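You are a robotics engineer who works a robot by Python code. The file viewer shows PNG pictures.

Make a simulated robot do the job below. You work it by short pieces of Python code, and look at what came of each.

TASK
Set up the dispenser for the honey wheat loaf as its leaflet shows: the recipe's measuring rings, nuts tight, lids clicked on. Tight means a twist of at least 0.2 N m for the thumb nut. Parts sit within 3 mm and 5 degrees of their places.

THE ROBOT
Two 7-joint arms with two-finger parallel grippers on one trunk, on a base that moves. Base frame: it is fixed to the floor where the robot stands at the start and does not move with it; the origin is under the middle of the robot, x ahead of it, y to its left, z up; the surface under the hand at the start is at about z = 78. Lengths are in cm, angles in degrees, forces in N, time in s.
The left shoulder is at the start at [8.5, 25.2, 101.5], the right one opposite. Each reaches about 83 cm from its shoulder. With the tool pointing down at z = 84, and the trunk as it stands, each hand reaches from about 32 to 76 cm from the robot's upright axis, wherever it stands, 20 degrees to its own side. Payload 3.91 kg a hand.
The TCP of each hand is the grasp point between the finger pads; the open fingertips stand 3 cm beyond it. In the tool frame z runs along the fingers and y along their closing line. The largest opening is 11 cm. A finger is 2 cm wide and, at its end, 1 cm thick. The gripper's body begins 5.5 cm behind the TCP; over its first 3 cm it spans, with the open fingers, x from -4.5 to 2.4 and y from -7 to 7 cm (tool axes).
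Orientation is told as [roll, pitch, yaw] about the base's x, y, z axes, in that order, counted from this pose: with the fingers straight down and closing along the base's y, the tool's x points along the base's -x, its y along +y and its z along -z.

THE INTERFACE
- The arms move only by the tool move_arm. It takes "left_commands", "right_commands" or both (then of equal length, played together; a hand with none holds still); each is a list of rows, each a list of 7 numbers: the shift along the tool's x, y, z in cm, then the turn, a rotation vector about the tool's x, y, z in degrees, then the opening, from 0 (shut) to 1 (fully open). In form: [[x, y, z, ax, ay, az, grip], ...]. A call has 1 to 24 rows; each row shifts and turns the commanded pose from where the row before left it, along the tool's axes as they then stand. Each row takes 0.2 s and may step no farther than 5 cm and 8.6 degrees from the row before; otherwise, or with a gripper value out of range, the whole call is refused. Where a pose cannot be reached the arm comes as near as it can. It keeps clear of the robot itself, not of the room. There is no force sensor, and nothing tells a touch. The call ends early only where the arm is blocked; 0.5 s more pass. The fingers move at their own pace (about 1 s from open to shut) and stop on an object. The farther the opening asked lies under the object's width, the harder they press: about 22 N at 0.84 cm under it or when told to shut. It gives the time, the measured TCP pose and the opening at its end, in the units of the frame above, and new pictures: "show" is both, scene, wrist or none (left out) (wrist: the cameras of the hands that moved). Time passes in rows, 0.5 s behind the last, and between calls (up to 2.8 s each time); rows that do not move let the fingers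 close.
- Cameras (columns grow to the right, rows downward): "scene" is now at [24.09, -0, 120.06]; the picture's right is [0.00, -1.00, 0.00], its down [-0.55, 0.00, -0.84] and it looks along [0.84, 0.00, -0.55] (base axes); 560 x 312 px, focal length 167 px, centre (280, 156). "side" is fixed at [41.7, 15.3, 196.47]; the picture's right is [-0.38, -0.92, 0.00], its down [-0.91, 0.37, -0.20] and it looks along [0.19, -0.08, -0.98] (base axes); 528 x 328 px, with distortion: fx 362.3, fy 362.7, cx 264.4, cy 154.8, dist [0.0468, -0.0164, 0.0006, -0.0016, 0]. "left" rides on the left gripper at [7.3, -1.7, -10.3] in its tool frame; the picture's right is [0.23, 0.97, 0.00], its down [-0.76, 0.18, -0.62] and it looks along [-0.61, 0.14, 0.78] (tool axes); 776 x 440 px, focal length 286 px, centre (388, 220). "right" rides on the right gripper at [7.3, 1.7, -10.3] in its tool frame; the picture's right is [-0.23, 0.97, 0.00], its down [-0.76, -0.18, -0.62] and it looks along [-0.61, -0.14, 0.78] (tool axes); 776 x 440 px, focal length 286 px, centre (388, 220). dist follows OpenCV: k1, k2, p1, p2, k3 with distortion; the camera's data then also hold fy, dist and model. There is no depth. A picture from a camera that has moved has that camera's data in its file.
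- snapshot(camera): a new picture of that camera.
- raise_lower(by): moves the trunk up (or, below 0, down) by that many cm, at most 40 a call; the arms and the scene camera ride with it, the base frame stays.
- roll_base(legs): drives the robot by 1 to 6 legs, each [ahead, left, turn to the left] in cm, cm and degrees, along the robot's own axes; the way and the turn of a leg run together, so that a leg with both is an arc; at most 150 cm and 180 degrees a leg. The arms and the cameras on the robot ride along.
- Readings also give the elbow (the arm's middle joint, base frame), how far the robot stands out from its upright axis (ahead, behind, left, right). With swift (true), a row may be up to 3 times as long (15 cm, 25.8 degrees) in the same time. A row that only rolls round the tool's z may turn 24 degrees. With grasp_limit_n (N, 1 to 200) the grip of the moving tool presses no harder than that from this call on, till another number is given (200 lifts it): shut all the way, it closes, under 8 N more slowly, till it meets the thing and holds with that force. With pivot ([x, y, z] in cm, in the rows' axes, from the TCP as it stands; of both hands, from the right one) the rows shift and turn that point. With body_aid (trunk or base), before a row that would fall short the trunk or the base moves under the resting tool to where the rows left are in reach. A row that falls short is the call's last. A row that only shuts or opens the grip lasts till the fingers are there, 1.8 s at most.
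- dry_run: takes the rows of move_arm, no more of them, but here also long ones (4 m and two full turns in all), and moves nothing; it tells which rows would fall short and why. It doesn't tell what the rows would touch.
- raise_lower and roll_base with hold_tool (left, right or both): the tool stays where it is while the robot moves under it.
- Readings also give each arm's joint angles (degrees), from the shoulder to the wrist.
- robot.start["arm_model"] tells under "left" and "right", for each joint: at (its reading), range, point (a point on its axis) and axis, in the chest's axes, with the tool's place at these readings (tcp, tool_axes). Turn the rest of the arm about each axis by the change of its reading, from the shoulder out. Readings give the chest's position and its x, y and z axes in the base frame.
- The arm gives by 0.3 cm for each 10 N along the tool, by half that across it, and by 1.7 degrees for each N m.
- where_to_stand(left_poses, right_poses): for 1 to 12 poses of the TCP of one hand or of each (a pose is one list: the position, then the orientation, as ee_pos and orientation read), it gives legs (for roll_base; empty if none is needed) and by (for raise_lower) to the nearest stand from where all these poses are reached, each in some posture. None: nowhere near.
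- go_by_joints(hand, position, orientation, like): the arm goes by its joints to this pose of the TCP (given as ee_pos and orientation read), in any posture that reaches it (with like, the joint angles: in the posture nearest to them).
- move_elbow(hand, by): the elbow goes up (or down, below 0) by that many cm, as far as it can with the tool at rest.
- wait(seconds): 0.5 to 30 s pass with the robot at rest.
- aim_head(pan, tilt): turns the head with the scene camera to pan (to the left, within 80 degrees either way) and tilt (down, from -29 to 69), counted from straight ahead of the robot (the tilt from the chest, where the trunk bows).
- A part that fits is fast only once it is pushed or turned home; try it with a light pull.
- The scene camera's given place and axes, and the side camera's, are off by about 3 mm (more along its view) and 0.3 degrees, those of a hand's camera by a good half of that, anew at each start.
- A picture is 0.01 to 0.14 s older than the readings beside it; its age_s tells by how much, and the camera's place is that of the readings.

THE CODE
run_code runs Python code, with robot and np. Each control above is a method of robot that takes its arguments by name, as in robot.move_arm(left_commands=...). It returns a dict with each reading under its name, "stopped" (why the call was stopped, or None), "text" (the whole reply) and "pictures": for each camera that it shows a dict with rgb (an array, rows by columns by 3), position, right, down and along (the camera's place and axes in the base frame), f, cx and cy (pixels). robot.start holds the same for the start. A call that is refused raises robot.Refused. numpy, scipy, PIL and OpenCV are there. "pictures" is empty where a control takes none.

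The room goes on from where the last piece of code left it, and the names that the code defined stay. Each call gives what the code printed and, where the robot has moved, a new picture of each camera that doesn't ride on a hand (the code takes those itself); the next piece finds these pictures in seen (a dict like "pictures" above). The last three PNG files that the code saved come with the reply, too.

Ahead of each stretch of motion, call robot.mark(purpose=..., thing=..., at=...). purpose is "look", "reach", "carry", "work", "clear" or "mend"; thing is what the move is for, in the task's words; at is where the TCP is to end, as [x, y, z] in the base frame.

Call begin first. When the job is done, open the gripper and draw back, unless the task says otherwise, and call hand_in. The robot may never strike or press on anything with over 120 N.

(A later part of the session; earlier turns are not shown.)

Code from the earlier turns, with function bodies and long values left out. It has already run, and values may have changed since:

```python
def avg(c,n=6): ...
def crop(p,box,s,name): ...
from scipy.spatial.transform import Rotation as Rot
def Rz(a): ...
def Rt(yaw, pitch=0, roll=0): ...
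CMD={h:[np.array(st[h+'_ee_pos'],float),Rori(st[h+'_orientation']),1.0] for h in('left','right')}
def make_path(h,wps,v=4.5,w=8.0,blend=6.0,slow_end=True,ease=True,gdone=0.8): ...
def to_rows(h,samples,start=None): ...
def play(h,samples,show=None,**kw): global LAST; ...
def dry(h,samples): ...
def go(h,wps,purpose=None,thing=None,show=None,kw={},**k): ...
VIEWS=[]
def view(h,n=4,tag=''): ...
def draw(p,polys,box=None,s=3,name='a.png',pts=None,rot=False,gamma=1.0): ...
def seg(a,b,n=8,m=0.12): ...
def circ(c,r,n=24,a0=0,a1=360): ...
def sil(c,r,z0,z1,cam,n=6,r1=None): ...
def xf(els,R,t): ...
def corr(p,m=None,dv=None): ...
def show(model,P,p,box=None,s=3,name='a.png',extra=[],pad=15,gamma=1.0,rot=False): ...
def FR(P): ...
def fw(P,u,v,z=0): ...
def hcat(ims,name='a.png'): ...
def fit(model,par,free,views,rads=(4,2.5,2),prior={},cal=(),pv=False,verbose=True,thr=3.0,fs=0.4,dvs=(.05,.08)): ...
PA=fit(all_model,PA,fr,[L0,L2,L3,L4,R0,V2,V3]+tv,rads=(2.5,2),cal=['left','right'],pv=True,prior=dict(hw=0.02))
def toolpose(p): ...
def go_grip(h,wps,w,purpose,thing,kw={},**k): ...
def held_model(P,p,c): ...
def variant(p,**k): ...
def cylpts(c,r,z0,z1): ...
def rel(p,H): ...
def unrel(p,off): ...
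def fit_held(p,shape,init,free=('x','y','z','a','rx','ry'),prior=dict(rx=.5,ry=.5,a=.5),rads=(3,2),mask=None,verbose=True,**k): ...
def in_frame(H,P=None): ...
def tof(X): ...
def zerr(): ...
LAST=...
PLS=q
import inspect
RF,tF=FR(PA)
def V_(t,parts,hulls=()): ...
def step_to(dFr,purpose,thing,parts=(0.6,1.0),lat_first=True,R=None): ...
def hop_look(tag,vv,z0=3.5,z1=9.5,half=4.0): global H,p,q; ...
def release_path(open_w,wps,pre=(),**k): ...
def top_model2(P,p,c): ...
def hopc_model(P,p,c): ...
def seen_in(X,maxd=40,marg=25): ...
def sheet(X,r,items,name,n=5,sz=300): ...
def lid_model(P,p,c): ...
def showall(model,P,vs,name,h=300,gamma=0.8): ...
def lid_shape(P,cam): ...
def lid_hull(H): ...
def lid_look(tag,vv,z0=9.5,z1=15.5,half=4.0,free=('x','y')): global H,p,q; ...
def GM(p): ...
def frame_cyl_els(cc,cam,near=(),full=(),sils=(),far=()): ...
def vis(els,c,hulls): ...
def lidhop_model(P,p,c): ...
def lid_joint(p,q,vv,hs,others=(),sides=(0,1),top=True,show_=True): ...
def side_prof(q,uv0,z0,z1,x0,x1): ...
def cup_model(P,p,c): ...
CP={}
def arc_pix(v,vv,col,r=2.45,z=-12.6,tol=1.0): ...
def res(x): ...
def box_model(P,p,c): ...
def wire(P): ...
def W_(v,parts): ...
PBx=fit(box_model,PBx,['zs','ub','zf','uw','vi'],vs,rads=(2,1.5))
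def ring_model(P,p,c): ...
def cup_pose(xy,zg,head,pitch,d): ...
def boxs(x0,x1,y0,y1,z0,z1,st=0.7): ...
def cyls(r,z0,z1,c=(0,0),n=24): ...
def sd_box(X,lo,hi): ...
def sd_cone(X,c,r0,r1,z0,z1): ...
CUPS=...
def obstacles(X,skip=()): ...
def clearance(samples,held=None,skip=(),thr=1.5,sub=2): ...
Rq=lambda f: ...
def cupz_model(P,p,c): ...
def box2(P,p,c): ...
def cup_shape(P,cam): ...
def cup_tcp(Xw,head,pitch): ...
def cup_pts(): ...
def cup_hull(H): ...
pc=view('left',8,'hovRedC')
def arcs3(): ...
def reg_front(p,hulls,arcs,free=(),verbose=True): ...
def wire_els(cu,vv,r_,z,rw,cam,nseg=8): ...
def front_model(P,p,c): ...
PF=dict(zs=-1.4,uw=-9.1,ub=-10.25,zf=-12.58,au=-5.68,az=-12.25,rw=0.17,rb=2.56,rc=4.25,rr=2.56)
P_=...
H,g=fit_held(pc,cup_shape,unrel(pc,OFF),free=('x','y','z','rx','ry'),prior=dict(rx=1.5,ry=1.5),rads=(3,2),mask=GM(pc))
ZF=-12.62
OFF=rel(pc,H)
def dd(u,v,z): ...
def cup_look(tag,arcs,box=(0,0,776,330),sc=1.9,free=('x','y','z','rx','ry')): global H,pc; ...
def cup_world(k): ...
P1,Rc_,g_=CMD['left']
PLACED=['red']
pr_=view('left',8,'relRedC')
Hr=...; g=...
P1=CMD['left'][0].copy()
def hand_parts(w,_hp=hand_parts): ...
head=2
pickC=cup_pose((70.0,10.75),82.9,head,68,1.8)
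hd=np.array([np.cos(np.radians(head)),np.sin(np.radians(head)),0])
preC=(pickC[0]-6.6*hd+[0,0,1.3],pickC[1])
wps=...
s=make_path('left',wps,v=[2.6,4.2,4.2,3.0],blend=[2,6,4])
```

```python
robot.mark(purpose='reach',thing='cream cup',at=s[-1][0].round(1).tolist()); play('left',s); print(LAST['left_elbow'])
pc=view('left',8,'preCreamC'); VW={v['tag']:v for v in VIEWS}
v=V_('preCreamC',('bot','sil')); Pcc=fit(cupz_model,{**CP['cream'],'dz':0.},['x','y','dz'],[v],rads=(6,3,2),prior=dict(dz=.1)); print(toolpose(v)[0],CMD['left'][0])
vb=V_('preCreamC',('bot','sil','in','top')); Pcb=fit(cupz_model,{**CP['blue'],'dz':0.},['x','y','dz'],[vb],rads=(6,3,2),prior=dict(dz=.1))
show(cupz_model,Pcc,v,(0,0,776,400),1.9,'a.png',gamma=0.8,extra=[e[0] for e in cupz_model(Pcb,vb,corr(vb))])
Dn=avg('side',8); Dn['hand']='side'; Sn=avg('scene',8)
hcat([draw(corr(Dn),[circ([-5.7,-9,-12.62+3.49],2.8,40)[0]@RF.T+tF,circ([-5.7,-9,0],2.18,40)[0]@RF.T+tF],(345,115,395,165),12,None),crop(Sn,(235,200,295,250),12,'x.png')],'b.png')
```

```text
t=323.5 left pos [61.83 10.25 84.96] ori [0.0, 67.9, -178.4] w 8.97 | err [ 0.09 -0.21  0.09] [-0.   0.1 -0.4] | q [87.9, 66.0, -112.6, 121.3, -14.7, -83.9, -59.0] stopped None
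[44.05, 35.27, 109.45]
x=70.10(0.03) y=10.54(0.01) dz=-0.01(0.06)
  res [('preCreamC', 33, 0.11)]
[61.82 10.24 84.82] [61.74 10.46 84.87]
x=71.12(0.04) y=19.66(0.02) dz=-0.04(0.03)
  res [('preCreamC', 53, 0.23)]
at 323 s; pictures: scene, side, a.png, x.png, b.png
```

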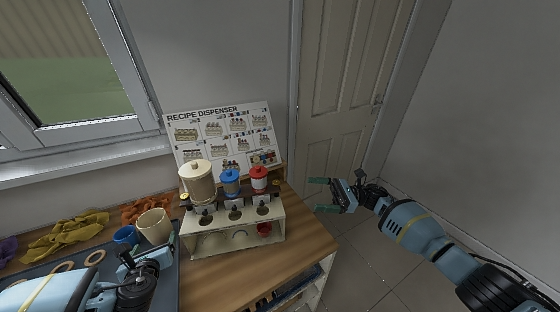

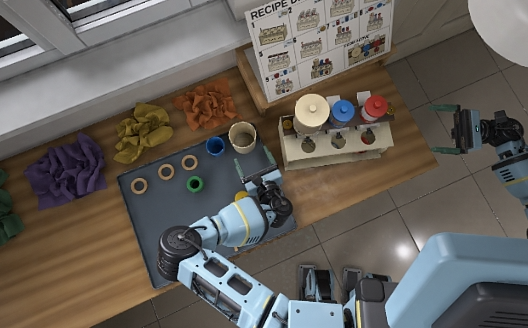

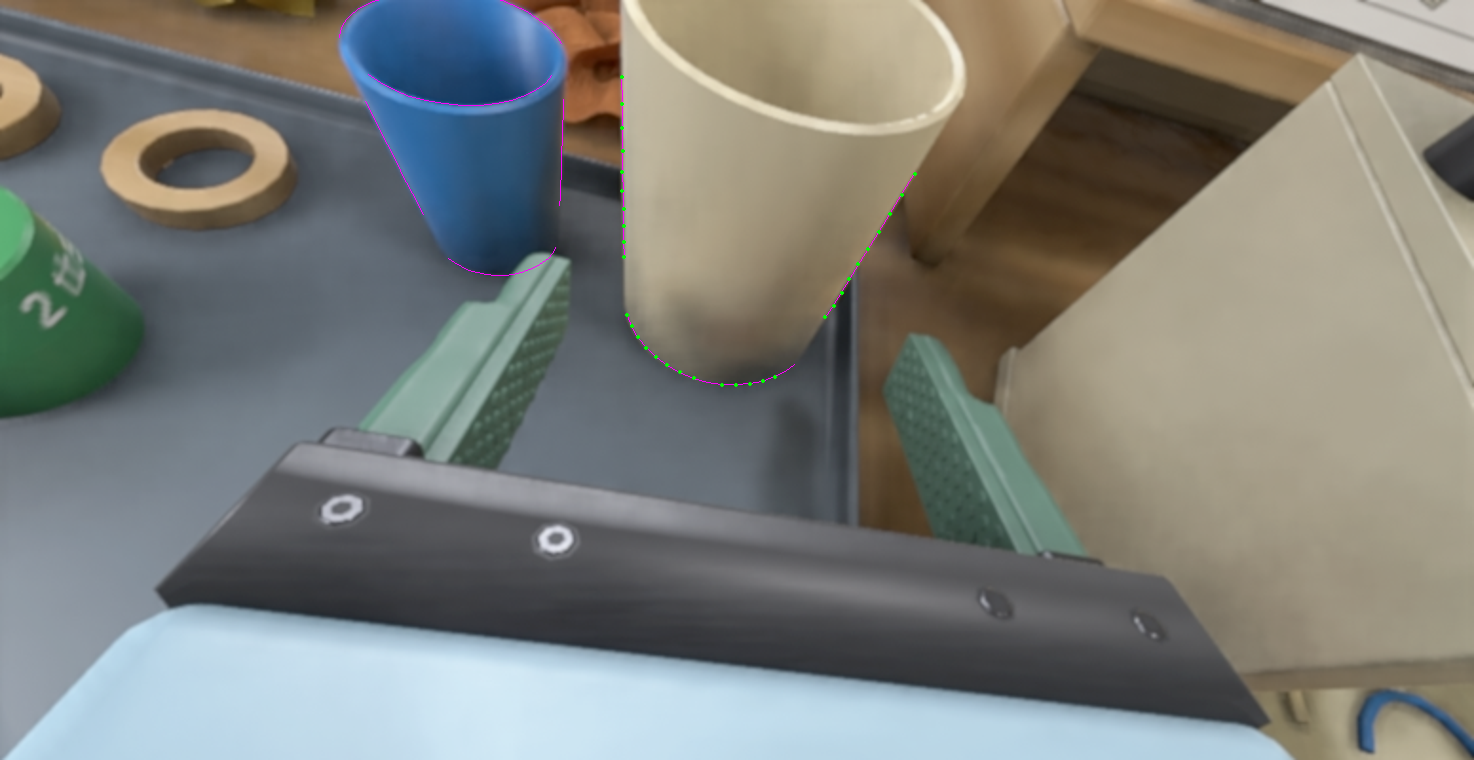

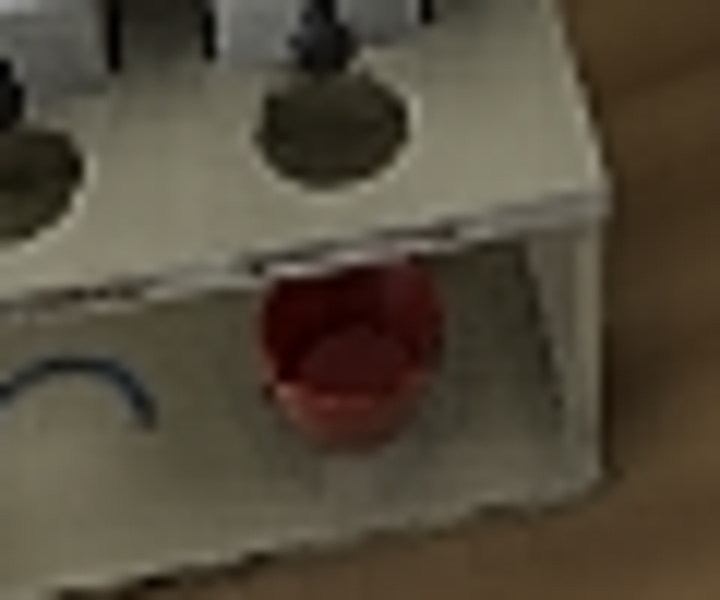

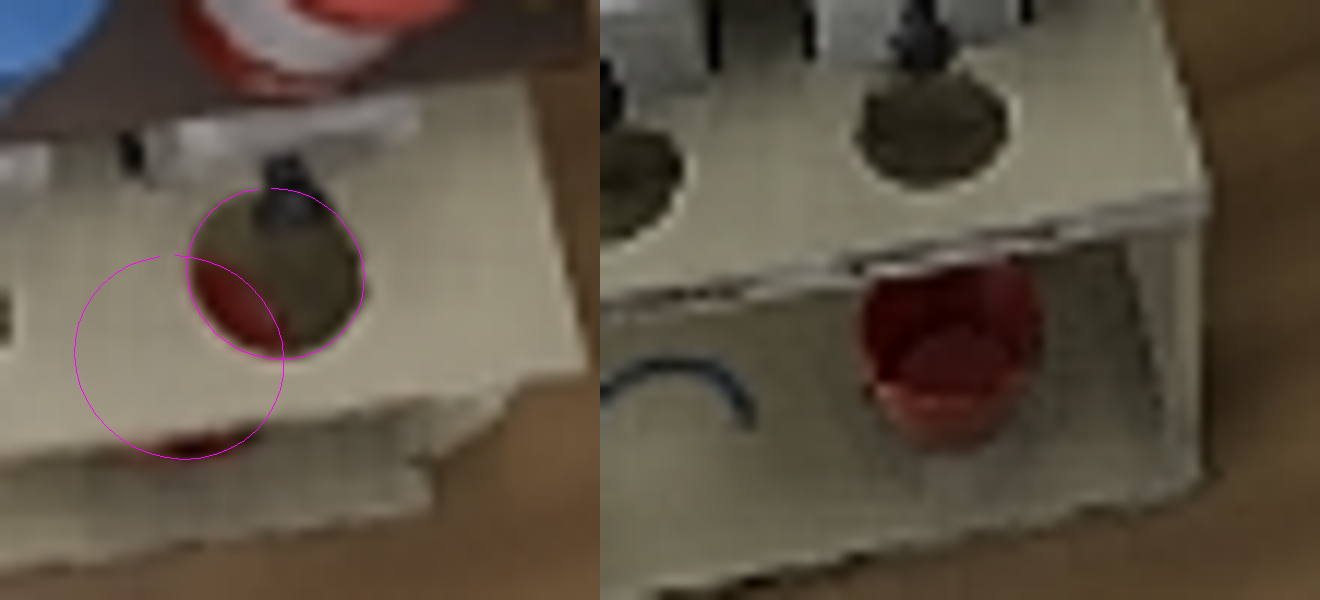

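```python
pickC=cup_pose((70.02,10.70),82.9,2,68,1.8)
wps=[(pickC[0]-2.2*hd+[0,0,0.2],pickC[1],None),(pickC[0],pickC[1],None)]
go_grip('left',wps,7.2,'reach','cream cup',v=[2.0,1.4],blend=2)
gc=view('left',8,'gripCreamC')
CS=dict(h=10.39,R=4.26,Rb=3.87,w=0.38)
def cup_shape(P,cam):
    a=np.degrees(np.arctan2(cam[1],cam[0])); f0,f1=0.08,0.92
    return [circ([0,0,CS['h']],CS['R'],30,a+100,a+260),circ([0,0,CS['h']],CS['R']-CS['w'],16,a-60,a+60),circ([0,0,0],CS['Rb'],16,a-60,a+60)]+sil([0,0],CS['Rb']+f0*(CS['R']-CS['Rb']),f0*CS['h'],f1*CS['h'],cam,12,r1=CS['Rb']+f1*(CS['R']-CS['Rb']))
H,g=fit_held(gc,cup_shape,dict(x=70.1,y=10.55,z=78.42,rx=0.,ry=0.,a=0.),free=('x','y','z','rx','ry'),prior=dict(rx=1.0,ry=1.0,z=0.15),rads=(5,3,2),mask=GM(gc)); print(rel(gc,H)[0],toolpose(gc)[0],LAST['left_elbow'])
show(held_model,H,g,(100,0,676,330),2.4,'a.png',gamma=0.8)
```

```text
t=325.8 left pos [68.48 10.45 83.65] ori [0.2, 67.9, -178.1] w 7.96 | err [ 0.13 -0.19  0.08] [-0.08  0.1  -0.29] | q [90.6, 63.2, -111.9, 108.3, -11.6, -72.9, -58.4] stopped None
x=69.99(0.02) y=10.51(0.01) z=78.53(0.01) rx=-0.07(0.10) ry=-0.33(0.09)
  res [('gripCreamC', 49, 0.3)]
[-4.08  0.01  3.38] [68.4  10.49 83.58] [45.15, 33.6, 109.63]
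at 326 s; pictures: scene, side, a.png
```

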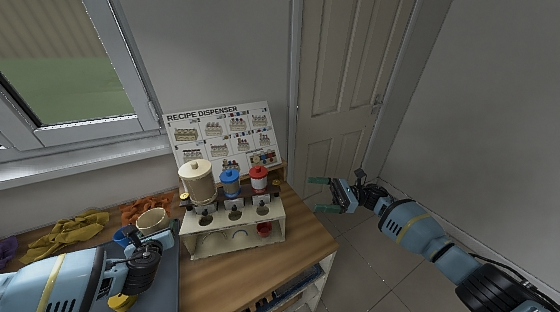

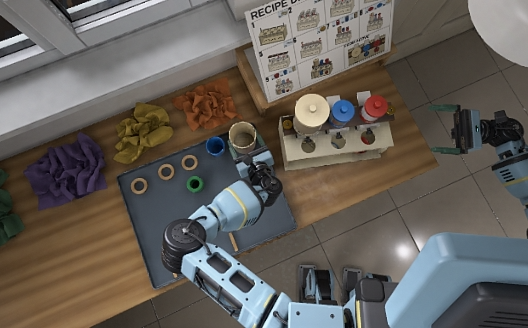

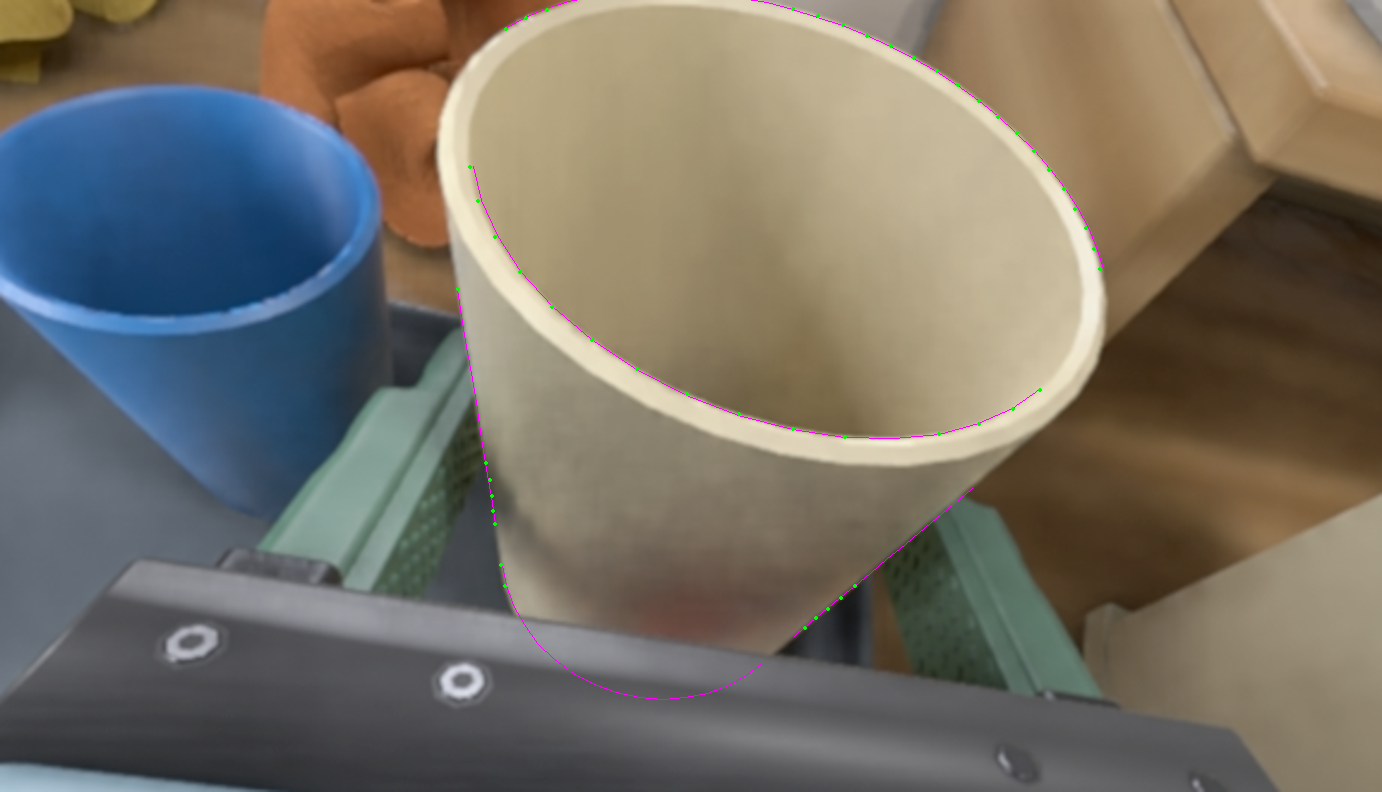

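```python
OFF=rel(gc,H); print(OFF[0]); 
C0=CMD['left'][0]+CMD['left'][1]@OFF[0]; hs_=-6.0
wps=[cup_tcp(C0+[-2.5,-0.15,2.4],2,68),cup_tcp([53.0,9.6,81.3],0,68),cup_tcp(fw(PA,-17.0,14.5,-10.7),-4,68),cup_tcp(fw(PA,-16.8,9,-12.0),hs_,68),cup_tcp(fw(PA,-15.0,9,-12.15),hs_,68)]
s=make_path('left',wps,v=[1.8,3.4,3.2,2.6,1.2],blend=[1.5,4,3,1]); r=dry('left',s); clearance(s,held=dict(w=8.05,pts=cup_pts()),skip=('creamcup',),thr=2.0)
print(np.array([tof(x[0]+x[1]@OFF[0]).round(1) for x in s]))
fin=cup_tcp(fw(PA,-5.7,9,-12.3),hs_,68); clearance([(fin[0],fin[1],8.05/11)],held=dict(w=8.05,pts=cup_pts()),skip=('creamcup',),thr=2.0); clearance([(fin[0],fin[1],8.6/11)],skip=('creamcup',),thr=2.0)
r=robot.dry_run(left_commands=to_rows('left',s+[(fin[0],fin[1],s[-1][2])])); print(r['text'])
```

```text
[-4.08  0.01  3.38]
14 rows; every row is in reach
[((0.7, 0), ('cup', 'tray')), ((1.02, 13), ('cup', 'base')), ((1.05, 0), ('finger', 'bluecup')), ((1.06, 9), ('cup', 'rim')), ((1.15, 0), ('cup', 'table')), ((1.55, 13), ('cup', 'deck'))]
[[  0.5  27.9 -12.4]
 [ -0.7  27.5 -11.3]
 [ -3.   26.8 -10.6]
 [ -6.1  25.8 -10.5]
 [ -9.2  24.8 -10.4]
 [-12.2  23.7 -10.4]
 [-14.7  21.7 -10.4]
 [-15.9  18.9 -10.5]
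 [-16.6  15.9 -10.7]
 [-16.9  13.2 -11. ]
 [-16.9  10.8 -11.6]
 [-16.2   9.  -12. ]
 [-15.4   9.  -12.1]
 [-15.    9.  -12.2]]
[((0.29, 0), ('cup', 'base')), ((0.53, 0), ('cup', 'deck')), ((0.65, 0), ('finger', 'wall')), ((1.25, 0), ('cup', 'table')), ((1.87, 0), ('cup', 'top')), ((1.92, 0), ('cup', 'wall'))]
[((0.32, 0), ('finger', 'wall'))]
every row is in reach
at 326 s; pictures: scene, side
```

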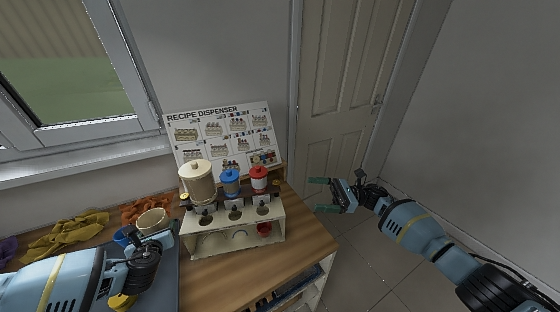

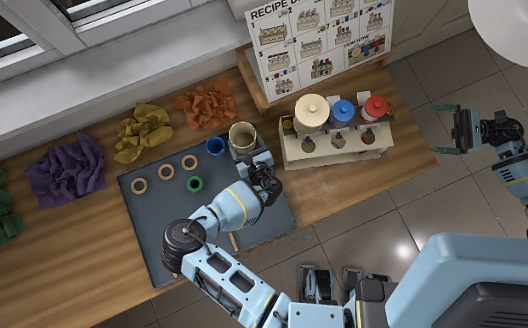

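```python
hs_=-3.5
wps=[cup_tcp(C0+[-2.0,-0.15,2.5],2,68),cup_tcp([53.0,9.6,81.4],0,68),cup_tcp(fw(PA,-17.0,14.5,-10.6),-2,68),cup_tcp(fw(PA,-16.8,9,-12.0),hs_,68),cup_tcp(fw(PA,-14.8,9,-12.15),hs_,68)]
s=make_path('left',wps,v=[1.8,3.4,3.2,2.6,1.2],blend=[1.5,4,3,1]); clearance(s,held=dict(w=8.05,pts=cup_pts()),skip=('creamcup',),thr=2.0)
robot.mark(purpose='carry',thing='cream cup',at=s[-1][0].round(1).tolist()); play('left',s)
cup_look('frontCreamC',[(0,'rb')],box=(0,0,776,400))
```

```text
[((0.79, 0), ('cup', 'tray')), ((0.85, 13), ('cup', 'base')), ((1.04, 0), ('finger', 'bluecup')), ((1.17, 0), ('cup', 'rim')), ((1.24, 0), ('cup', 'table')), ((1.35, 13), ('cup', 'deck'))]
t=328.9 left pos [48.14 -3.75 84.36] ori [-0.4, 67.9, 175.8] w 7.96 | err [-0.02  0.04 -0.12] [ 0.16  0.09 -0.33] | q [69.9, 40.8, -101.4, 127.4, -22.9, -111.2, -71.0] stopped None
(array([-15.  ,   9.02, -12.12]), array([ 0.22, -0.6 ,  8.71])) [-4.08  0.02  3.42] zerr -0.12 [-0.15 -0.02 -0.21  0.01 -0.01 -0.09] [44.56, 24.0, 98.32]
at 329 s; pictures: scene, side, a.png
```

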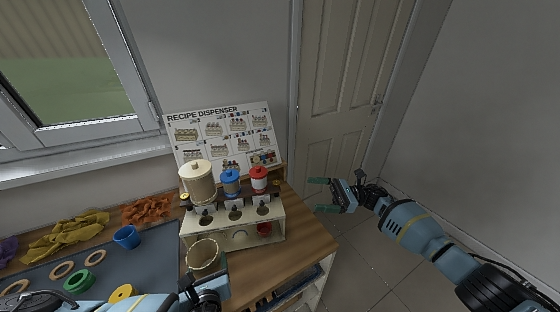

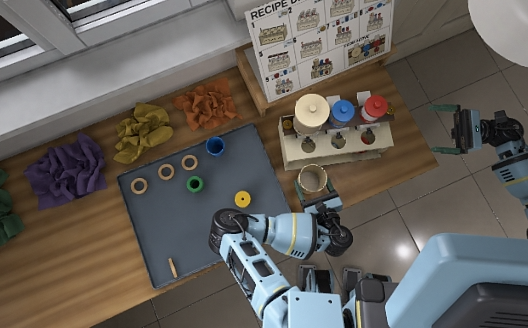

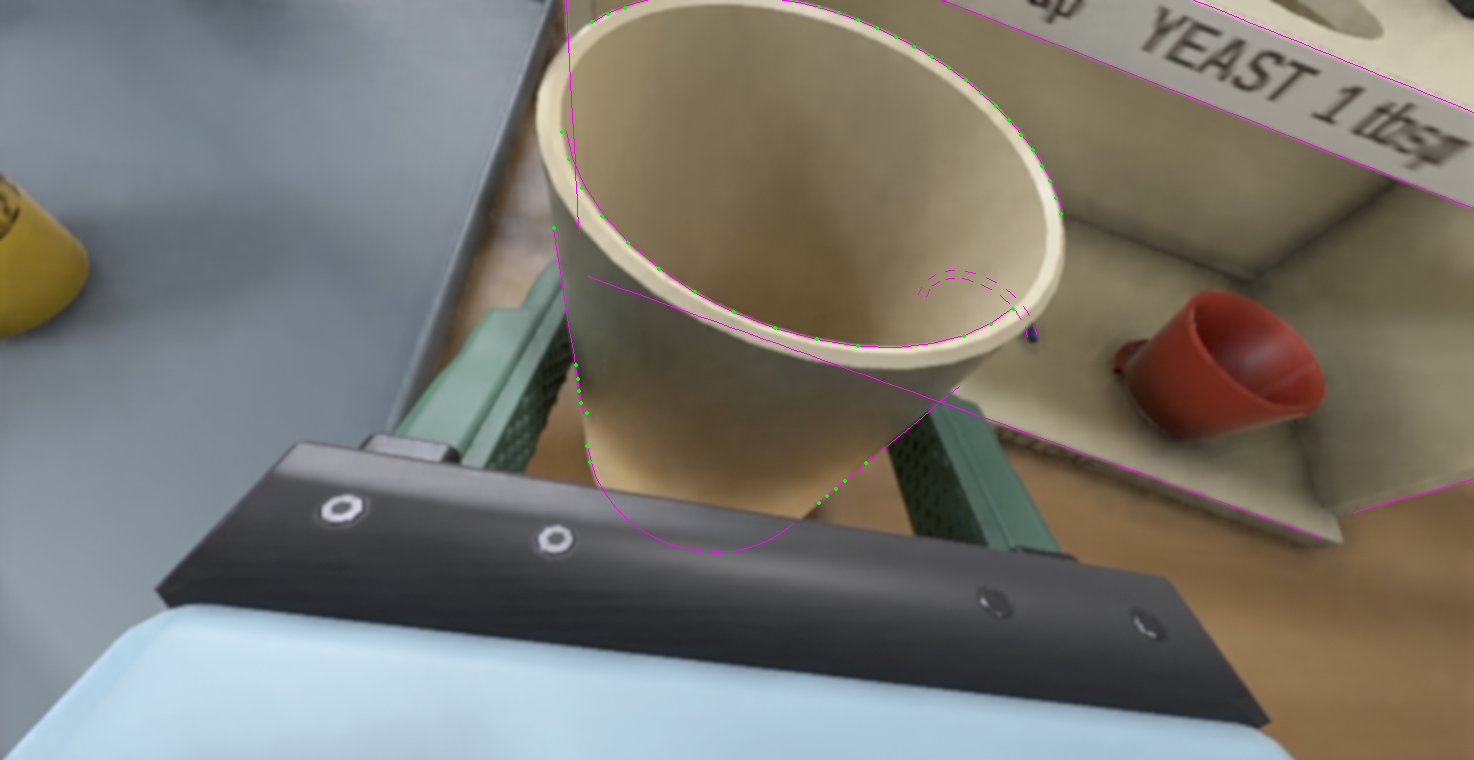

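```python
P1,Rc_,g_=CMD['left']; P1=P1.copy()
go('left',[(P1+RF@np.array([2,0,-0.08]),Rc_,None),(P1+RF@np.array([8.0,-0.02,-0.12]),Rc_,None)],'carry','cream cup',v=1.7,blend=1)
cup_look('inCreamC',[(0,'rb')],box=(0,0,776,400))
```

```text
t=330.7 left pos [55.13 -5.44 84.21] ori [-3.0, 67.6, 172.9] w 7.97 | err [-0.78  0.34 -0.15] [ 1.17  0.29 -0.82] | q [74.1, 42.2, -96.6, 118.5, -16.2, -99.3, -73.0] stopped None
(array([ -8.17,   9.39, -12.3 ]), array([2.24, 2.36, 8.26])) [-4.14 -0.11  2.99] zerr -0.15 [-0.06 -0.02  0.02  0.02 -0.09  0.11] [45.71, 24.1, 100.25]
at 331 s; pictures: scene, side, a.png
```

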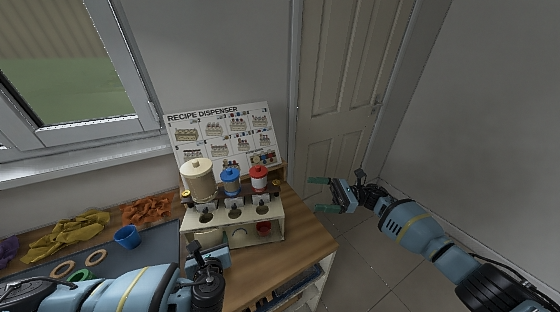

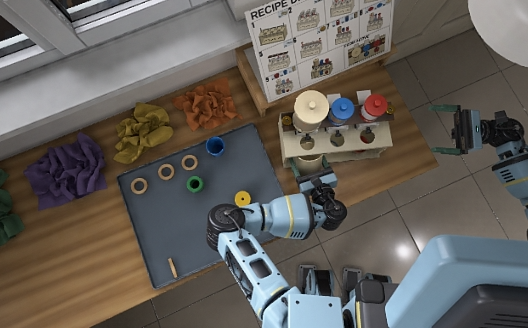

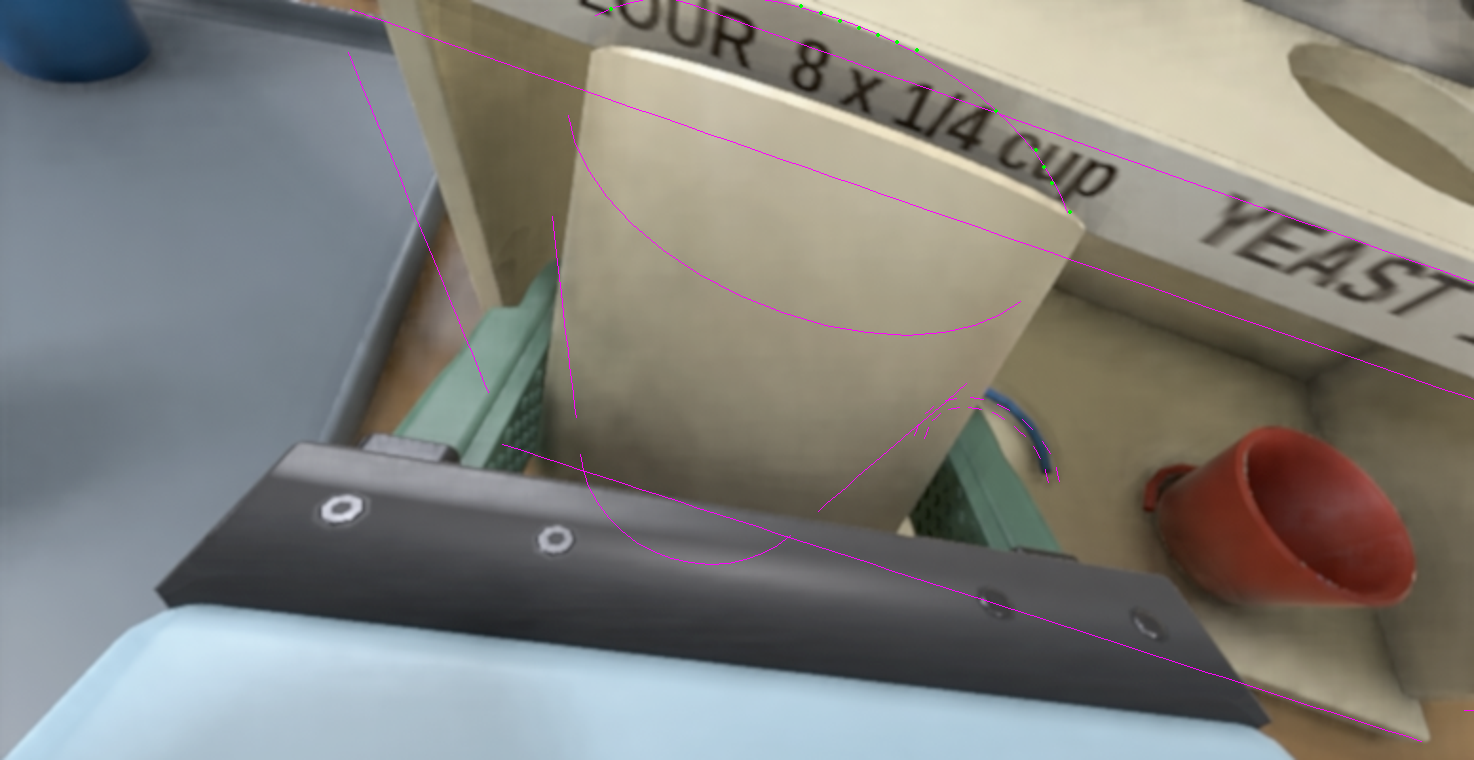

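```python
D_prev=Dn; Dn=avg('side',12); Dn['hand']='side'; Sn2=avg('scene',12); qm=view('right',10,'mishapR'); pm=view('left',10,'mishapL')
print(LAST['text'])
def frame_wire():
    L=wire(PBx)+[circ([-5.7,v_,0],2.18,30)[0]@RF.T+tF for v_ in(-9,0,9)]+[circ([0,v_,z_],r_,30)[0]@RF.T+tF for v_,r_,z_ in((-9,3.01,12.2),(0,3.01,12.2),(9,4.41,16.4),(14.8,1.38,6.25),(-14.8,1.38,6.25))]
    return L
hcat([draw(corr(D_prev),frame_wire(),(265,80,405,200),5.3,None),draw(corr(Dn),frame_wire(),(265,80,405,200),5.3,None)],'a.png')
qm['dv']=VW['relCreamLR']['dv'] if 'relCreamLR' in VW else PLS['dv']
hcat([draw(corr(VW['relCreamLR']),frame_wire(),(300,0,540,280),3,None,gamma=0.8),draw(corr(qm),frame_wire(),(300,0,540,280),3,None,gamma=0.8)],'b.png')
hcat([crop(Sn,(165,150,305,280),5.3,'c.png'),crop(Sn2,(165,150,305,280),5.3,'c.png')],'c.png')
```

```text
clock: 330.7
left_ee_pos: [55.13, -5.44, 84.21]
left_orientation: [-3.0, 67.6, 172.9]
left_width: 7.97
left_joint angles: [74.1, 42.2, -96.6, 118.5, -16.2, -99.3, -73.0]
left_elbow: [45.71, 24.1, 100.25]
right_ee_pos: [47.92, -41.47, 97.33]
right_orientation: [178.6, 82.1, 64.5]
right_width: 11.0
right_joint angles: [71.1, 29.8, -50.0, 61.8, -28.4, 72.7, -97.2]
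right_elbow: [10.18, -53.27, 98.85]
left joints allow a turn about the tool's z of: [140.0, -310.0]
trunk travel left (down, up): [-43.3, 8.1]
robot x, y, heading: [1.92, -4.92, -26.9]
stands out: [64.7, 28.0, 52.0, 47.5]
chest position: [5.18, -6.15, 118.08]
chest axes: [[0.8234, -0.4133, -0.3889], [0.4486, 0.8937, -0.0001], [0.3476, -0.1744, 0.9213]]
head pan, tilt: [0.0, 33.1]
at 331 s; pictures: a.png, b.png, c.png
```

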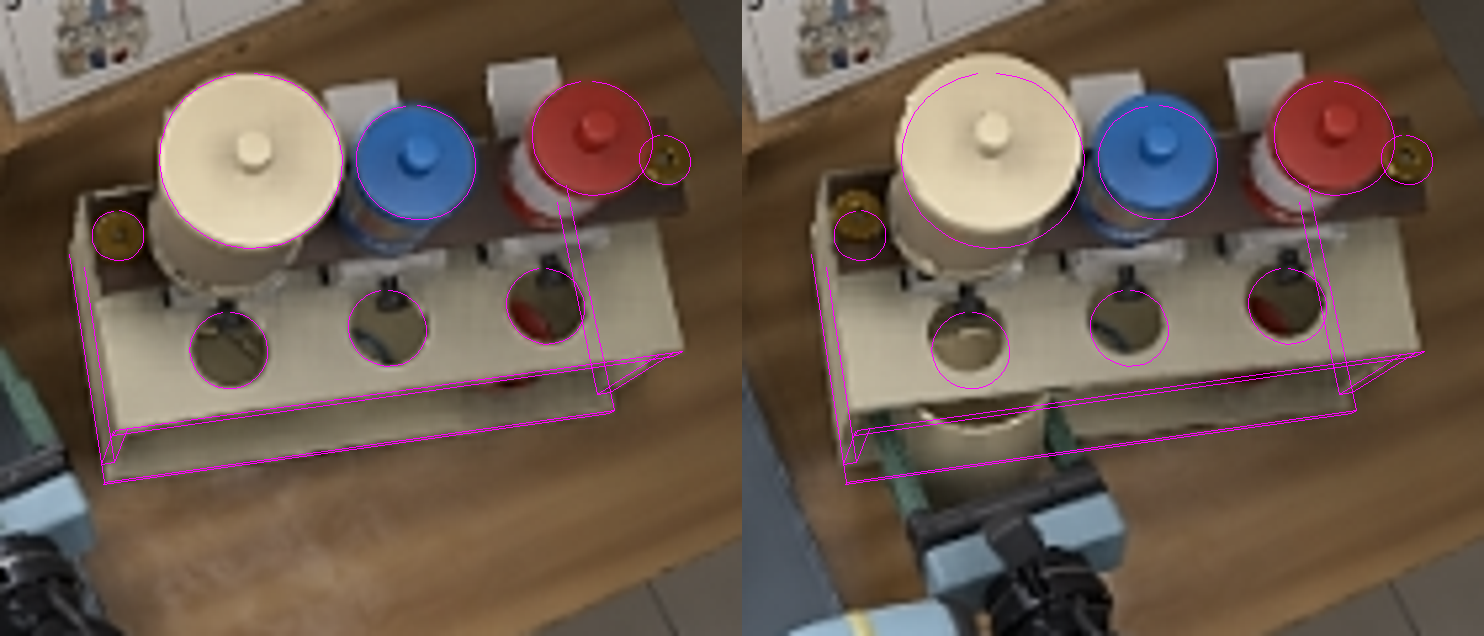

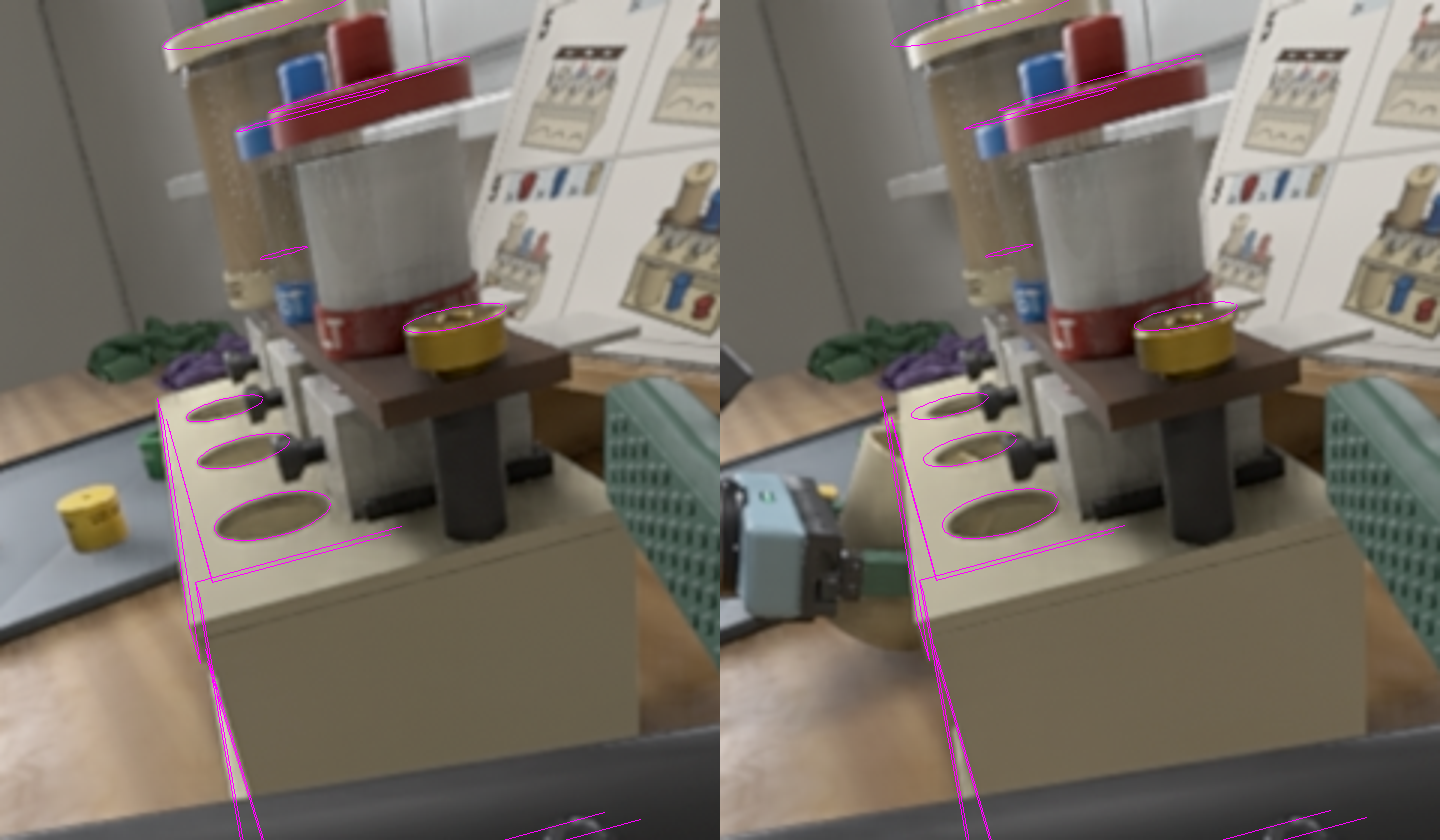

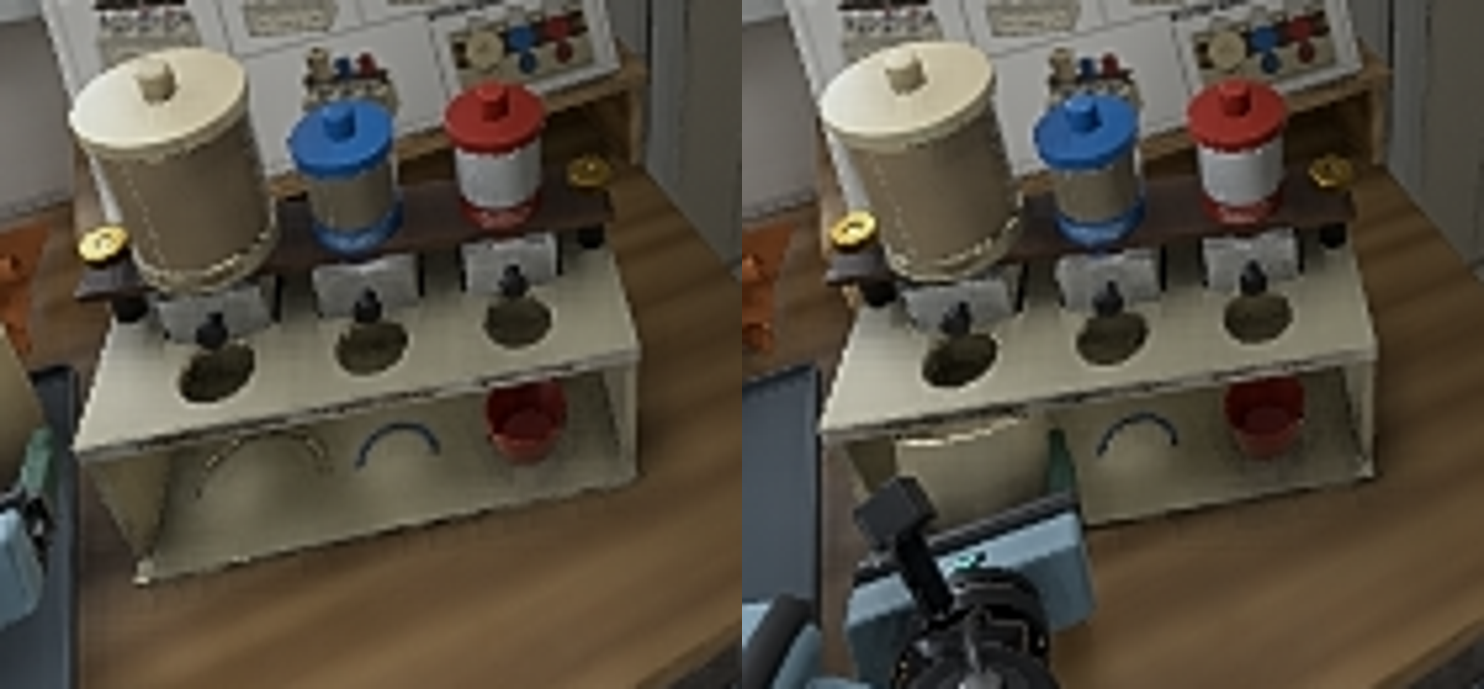

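```python
PA_old=dict(PA); RF_old,tF_old=RF.copy(),tF.copy()
print({k:round(float(v),2) for k,v in PA.items() if k.startswith('f')}); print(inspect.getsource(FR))
def all_model(P,p,c):
    R,t=FR(P); cam=R.T@(c['position']-t); e=[]; E=p['parts']
    if 'over' in E:
        e+=[circ([-5.7,v_,0],2.18,12,60,300) for v_ in(-9,0)]+[circ([0,v_,z_],r_,24) for v_,r_,z_ in((-9,3.01,12.2),(0,3.01,12.2),(9,4.41,16.42))]
        e+=[seg([-9.32,-16,0],[-3,-16,0],8),seg([-10.21,-15.5,-12.9],[-10.21,1,-12.9],14),seg([-9.32,-15,-0.6],[-9.32,2,-0.6],14)]
    if 'front' in E:
        e+=[seg([-9.32,v0,-1.4],[-9.32,v1,-1.4],20,0.01) for v0,v1 in((-4,3.5),(13.3,15))]+[seg([-9.32,-4,0],[-9.32,12,0],40,0.01)]
        e+=[seg([-9.1,16,-9],[-9.1,16,-2],14,0.02),seg([-10.21,-15.5,-12.62],[-10.21,-8,-12.62],14,0.01),seg([-9.1,-16,-12],[-9.1,-16,-10],5,0.02)]+wire_els(-5.71,0,2.54,-12.21,0.17,cam)[:8]
    if 'side' in E:
        e+=[circ([-5.7,v_,0],2.18,12,180,340) for v_ in(-9,0)]+[seg([-9.32,-16,0],[-9.32,16,0],30)]
        w,l,zt,tk=PA['p_hw'],PA['p_hl'],4.84,PA['p_t']
        e+=[seg([-w,-l,zt-tk],[w,-l,zt-tk],12),seg([-w,-l,zt-tk],[-w,0,zt-tk],20),seg([w,-l,zt],[w,-l,zt-tk],3,.25)]
        e+=sil([0,-9],3.03,11.4,12,cam,4)+[sil([0,0],3.03,11.4,12,cam,4)[1],sil([0,9],4.43,15.6,16.2,cam,4)[1]]
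    return xf(e,R,t)
Pn=dict(PA); k_a='fa'
Rold,told=FR(PA); piv=fw(PA,-3,-17,0); ang=-2.1
Pn[k_a]=PA[k_a]+ang; t2=piv+Rz(ang)@(told-piv); Pn['f_x'],Pn['f_y']=t2[0],t2[1]
d1=variant(Dn,parts=('over',),tag='over'); d0=variant(D_prev,parts=('over',),tag='over0'); m1=W_(pm,('front',)); m1['dv']=np.zeros(6); r1=W_(qm,('side',)); r1['dv']=np.array(qm['dv']).copy()
for d_ in(d0,d1): d_['mask']=np.zeros(d_['rgb'].shape[:2],np.uint8); d_['dv']=np.zeros(6)
fit(all_model,PA,[],[d0],rads=(2,1.5),pv=True,dvs=(.3,.05)); d1['dv']=d0['dv'].copy()
Pn=fit(all_model,Pn,['f_x','f_y',k_a],[d1],rads=(3,2,1.5))
Pn=fit(all_model,Pn,['f_x','f_y',k_a],[d1,m1,r1],rads=(6,4,2),pv=False)
Pn=fit(all_model,Pn,['f_x','f_y',k_a],[d1,m1,r1],rads=(3,2,1.5),pv=True,dvs=(.1,.1))
show(all_model,Pn,m1,(0,0,776,420),1.9,'a.png',gamma=0.8)
hcat([show(all_model,Pn,d1,(265,80,405,200),5.3,None),show(all_model,Pn,r1,(300,0,540,280),2.6,None,gamma=0.8)],'b.png')
```

```text
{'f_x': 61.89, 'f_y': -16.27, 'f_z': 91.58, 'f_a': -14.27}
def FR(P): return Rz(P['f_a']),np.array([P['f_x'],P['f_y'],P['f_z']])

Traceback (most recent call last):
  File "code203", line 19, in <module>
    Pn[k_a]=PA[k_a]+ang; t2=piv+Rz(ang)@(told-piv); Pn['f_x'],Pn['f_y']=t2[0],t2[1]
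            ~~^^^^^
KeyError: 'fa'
at 331 s; pictures: none, as the robot has not moved
```

```python
k_a='f_a'; Pn=dict(PA)
Pn[k_a]=PA[k_a]+ang; t2=piv+Rz(ang)@(told-piv); Pn['f_x'],Pn['f_y']=t2[0],t2[1]
d1=variant(Dn,parts=('over',),tag='over'); d0=variant(D_prev,parts=('over',),tag='over0'); m1=W_(pm,('front',)); m1['dv']=np.zeros(6); r1=W_(qm,('side',)); r1['dv']=np.array(qm['dv']).copy()
for d_ in(d0,d1): d_['mask']=np.zeros(d_['rgb'].shape[:2],np.uint8); d_['dv']=np.zeros(6)
fit(all_model,PA,[],[d0],rads=(2,1.5),pv=True,dvs=(.3,.05)); d1['dv']=d0['dv'].copy()
Pn=fit(all_model,Pn,['f_x','f_y',k_a],[d1],rads=(3,2,1.5))
Pn=fit(all_model,Pn,['f_x','f_y',k_a],[d1,m1,r1],rads=(6,4,2),pv=False)
Pn=fit(all_model,Pn,['f_x','f_y',k_a],[d1,m1,r1],rads=(3,2,1.5),pv=True,dvs=(.1,.1))
show(all_model,Pn,m1,(0,0,776,420),1.9,'a.png',gamma=0.8)
hcat([show(all_model,Pn,d1,(265,80,405,200),5.3,None),show(all_model,Pn,r1,(300,0,540,280),2.6,None,gamma=0.8)],'b.png')
```

```text
res [('over0', 130, 0.17)]
  dv [[0.01, 0.03, -0.12, -0.0, -0.01, 0.01]]
f_x=62.49(0.02) f_y=-16.43(0.03) f_a=-15.96(0.18)
  res [('over', 131, 0.15)]
f_x=62.32(0.01) f_y=-16.55(0.01) f_a=-16.60(0.04)
  res [('over', 132, 0.55), ('mishapL', 56, 0.42), ('mishapR', 100, 0.54)]
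f_x=62.53(0.07) f_y=-16.42(0.07) f_a=-16.11(0.09)
  res [('over', 132, 0.19), ('mishapL', 58, 0.09), ('mishapR', 101, 0.16)]
  dv [[0.0, -0.02, -0.03, -0.01, -0.02, 0.04], [-0.02, 0.05, -0.14, 0.01, 0.06, -0.03], [0.11, 0.0, 0.02, 0.0, 0.03, 0.06]]
at 331 s; pictures: a.png, b.png
```

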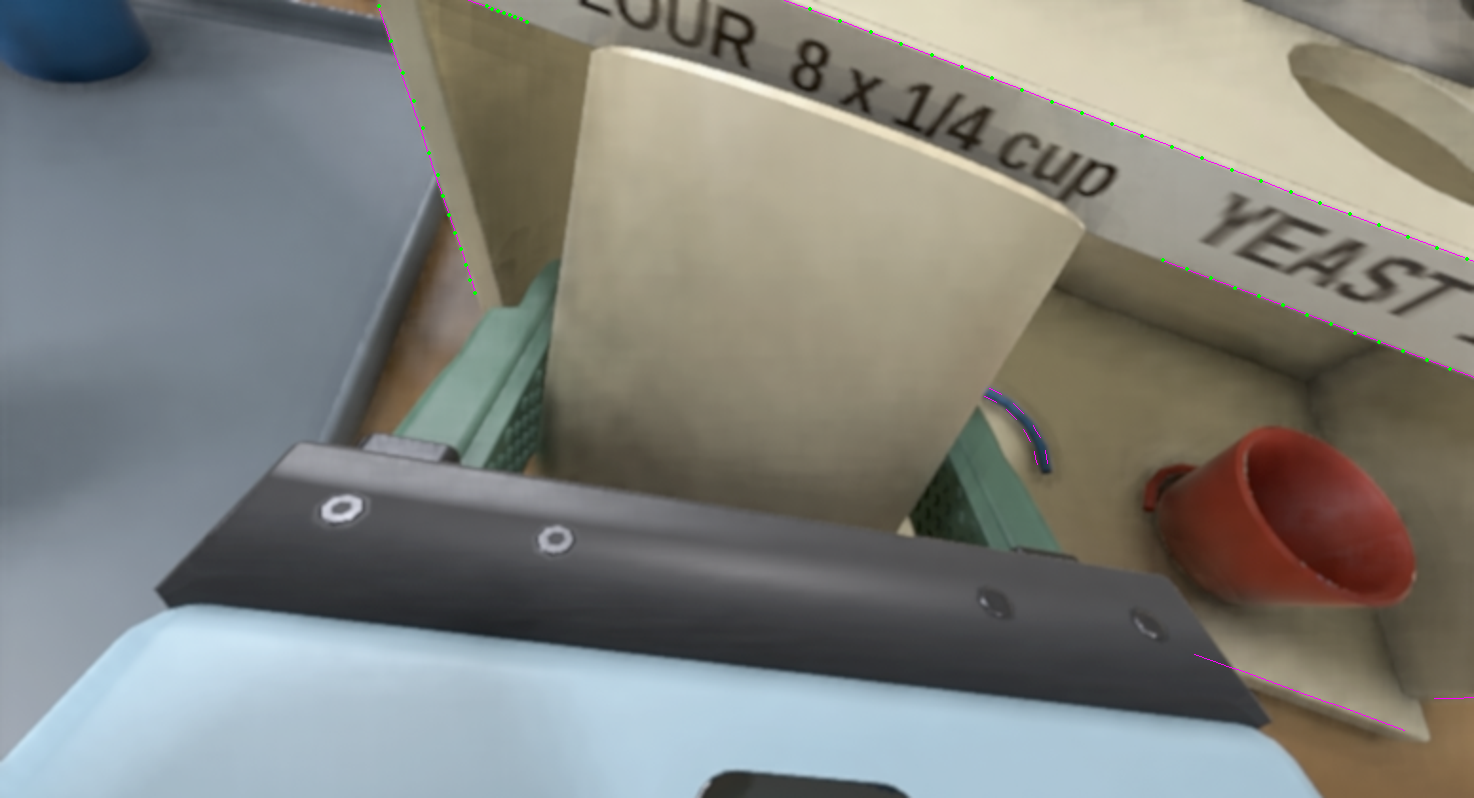

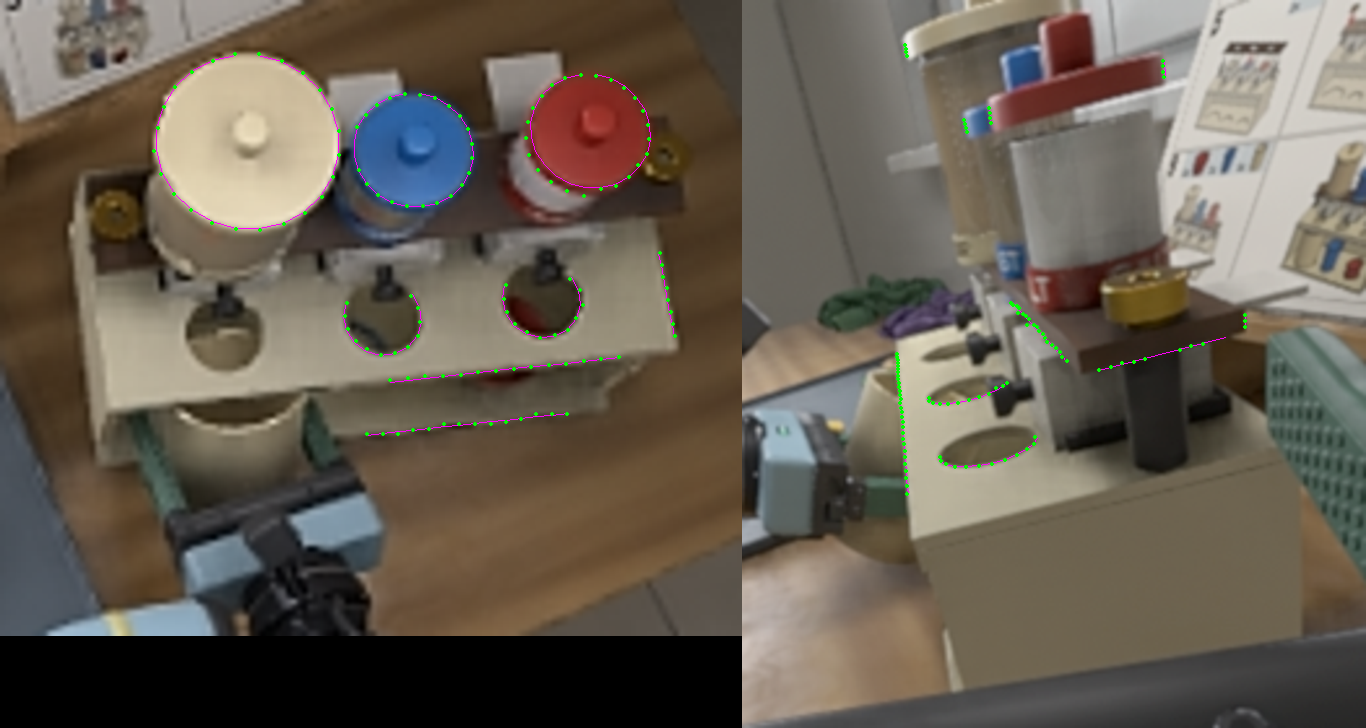

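```python
PA.update({k:Pn[k] for k in('f_x','f_y','f_a')}); RF,tF=FR(PA); fa=PA['f_a']
HOPH=[cylpts([0,vv],r_,4.84,z_)@RF.T+tF for vv,r_,z_ in((-9,3.05,12.3),(0,3.05,12.3),(9,4.45,16.5))]
CUPS['red'].update(c=tuple(fw(PA,-5.75,-9)[:2]))
def tcup_model(P,p,c):
    R=RF@Rot.from_euler('xy',[P['rx'],P['ry']],degrees=True).as_matrix(); t=fw(PA,P['u'],P['v'],P['z']); cam=R.T@(c['position']-t); E=p['parts']; e=[]; h=CS['h']
    a=np.degrees(np.arctan2(cam[1],cam[0])); rr=lambda f: CS['Rb']+f*(CS['R']-CS['Rb'])
    if 'sil' in E: e+=sil([0,0],rr(0.35),0.35*h,0.95*h,cam,14,r1=rr(0.95))
    if 'silhi' in E: e+=[sil([0,0],rr(0.62),0.62*h,0.95*h,cam,8,r1=rr(0.95))[1]]
    if 'rim' in E: e+=[circ([0,0,h],CS['R']-0.1,20,a-55,a+55)]
    if 'bot' in E: e+=[circ([0,0,0],CS['Rb'],10,200,250)]
    if 'rimo' in E: e+=[circ([0,0,h],CS['R']-0.35,12,140,220)]
    return xf(e,R,t)
m2=variant(m1,parts=('sil','rim')); r2=variant(r1,parts=('silhi','bot')); d2=variant(d1,parts=('rimo',))
G=tof(toolpose(m1)[0]+toolpose(m1)[1][:,2]*1.8); print('grasp point',G)
def init_c(ry,dz=0): return dict(u=G[0]-5*np.sin(np.radians(ry)),v=G[1],z=G[2]+0.5-5*np.cos(np.radians(ry))+dz,rx=0.,ry=ry)
ims=[]
for ry in(18,24,30): ims.append(draw(corr(m2),[e[0] for e in tcup_model(init_c(ry),m2,corr(m2))],(250,0,620,300),1.35,None))
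hcat(ims,'a.png')
Pt_=fit(tcup_model,init_c(24),['u','v','z','rx','ry'],[m2,r2,d2],rads=(10,6,4,2))
hcat([show(tcup_model,Pt_,m2,(250,0,620,300),2,None,gamma=0.8),show(tcup_model,Pt_,r2,(300,110,400,240),5,None,gamma=0.8),show(tcup_model,Pt_,d2,(285,135,345,185),5,None)],'b.png')
R_=Rot.from_euler('xy',[Pt_['rx'],Pt_['ry']],degrees=True).as_matrix(); t_=np.array([Pt_['u'],Pt_['v'],Pt_['z']])
for nm,x in(('far bottom',[3.87,0,0]),('near bottom',[-3.87,0,0]),('far top',[4.26,0,10.39]),('near top',[-4.26,0,10.39]),('left top',[0,4.26,10.39])): print(nm,(R_@np.array(x)+t_).round(2))
```

```text
grasp point [-8.74  8.9  -7.9 ]
u=-11.85(0.17) v=8.97(0.05) z=-11.86(0.07) rx=-1.90(0.17) ry=33.86(0.58)
  res [('mishapL', 26, 0.16), ('mishapR', 2, 2.94), ('over', 11, 0.49)]
far bottom [ -8.64   8.97 -14.02]
near bottom [-15.07   8.97  -9.7 ]
far top [-2.53  9.32 -5.61]
near top [-9.61  9.32 -0.86]
left top [-6.15 13.58 -3.35]
at 331 s; pictures: a.png, b.png
```

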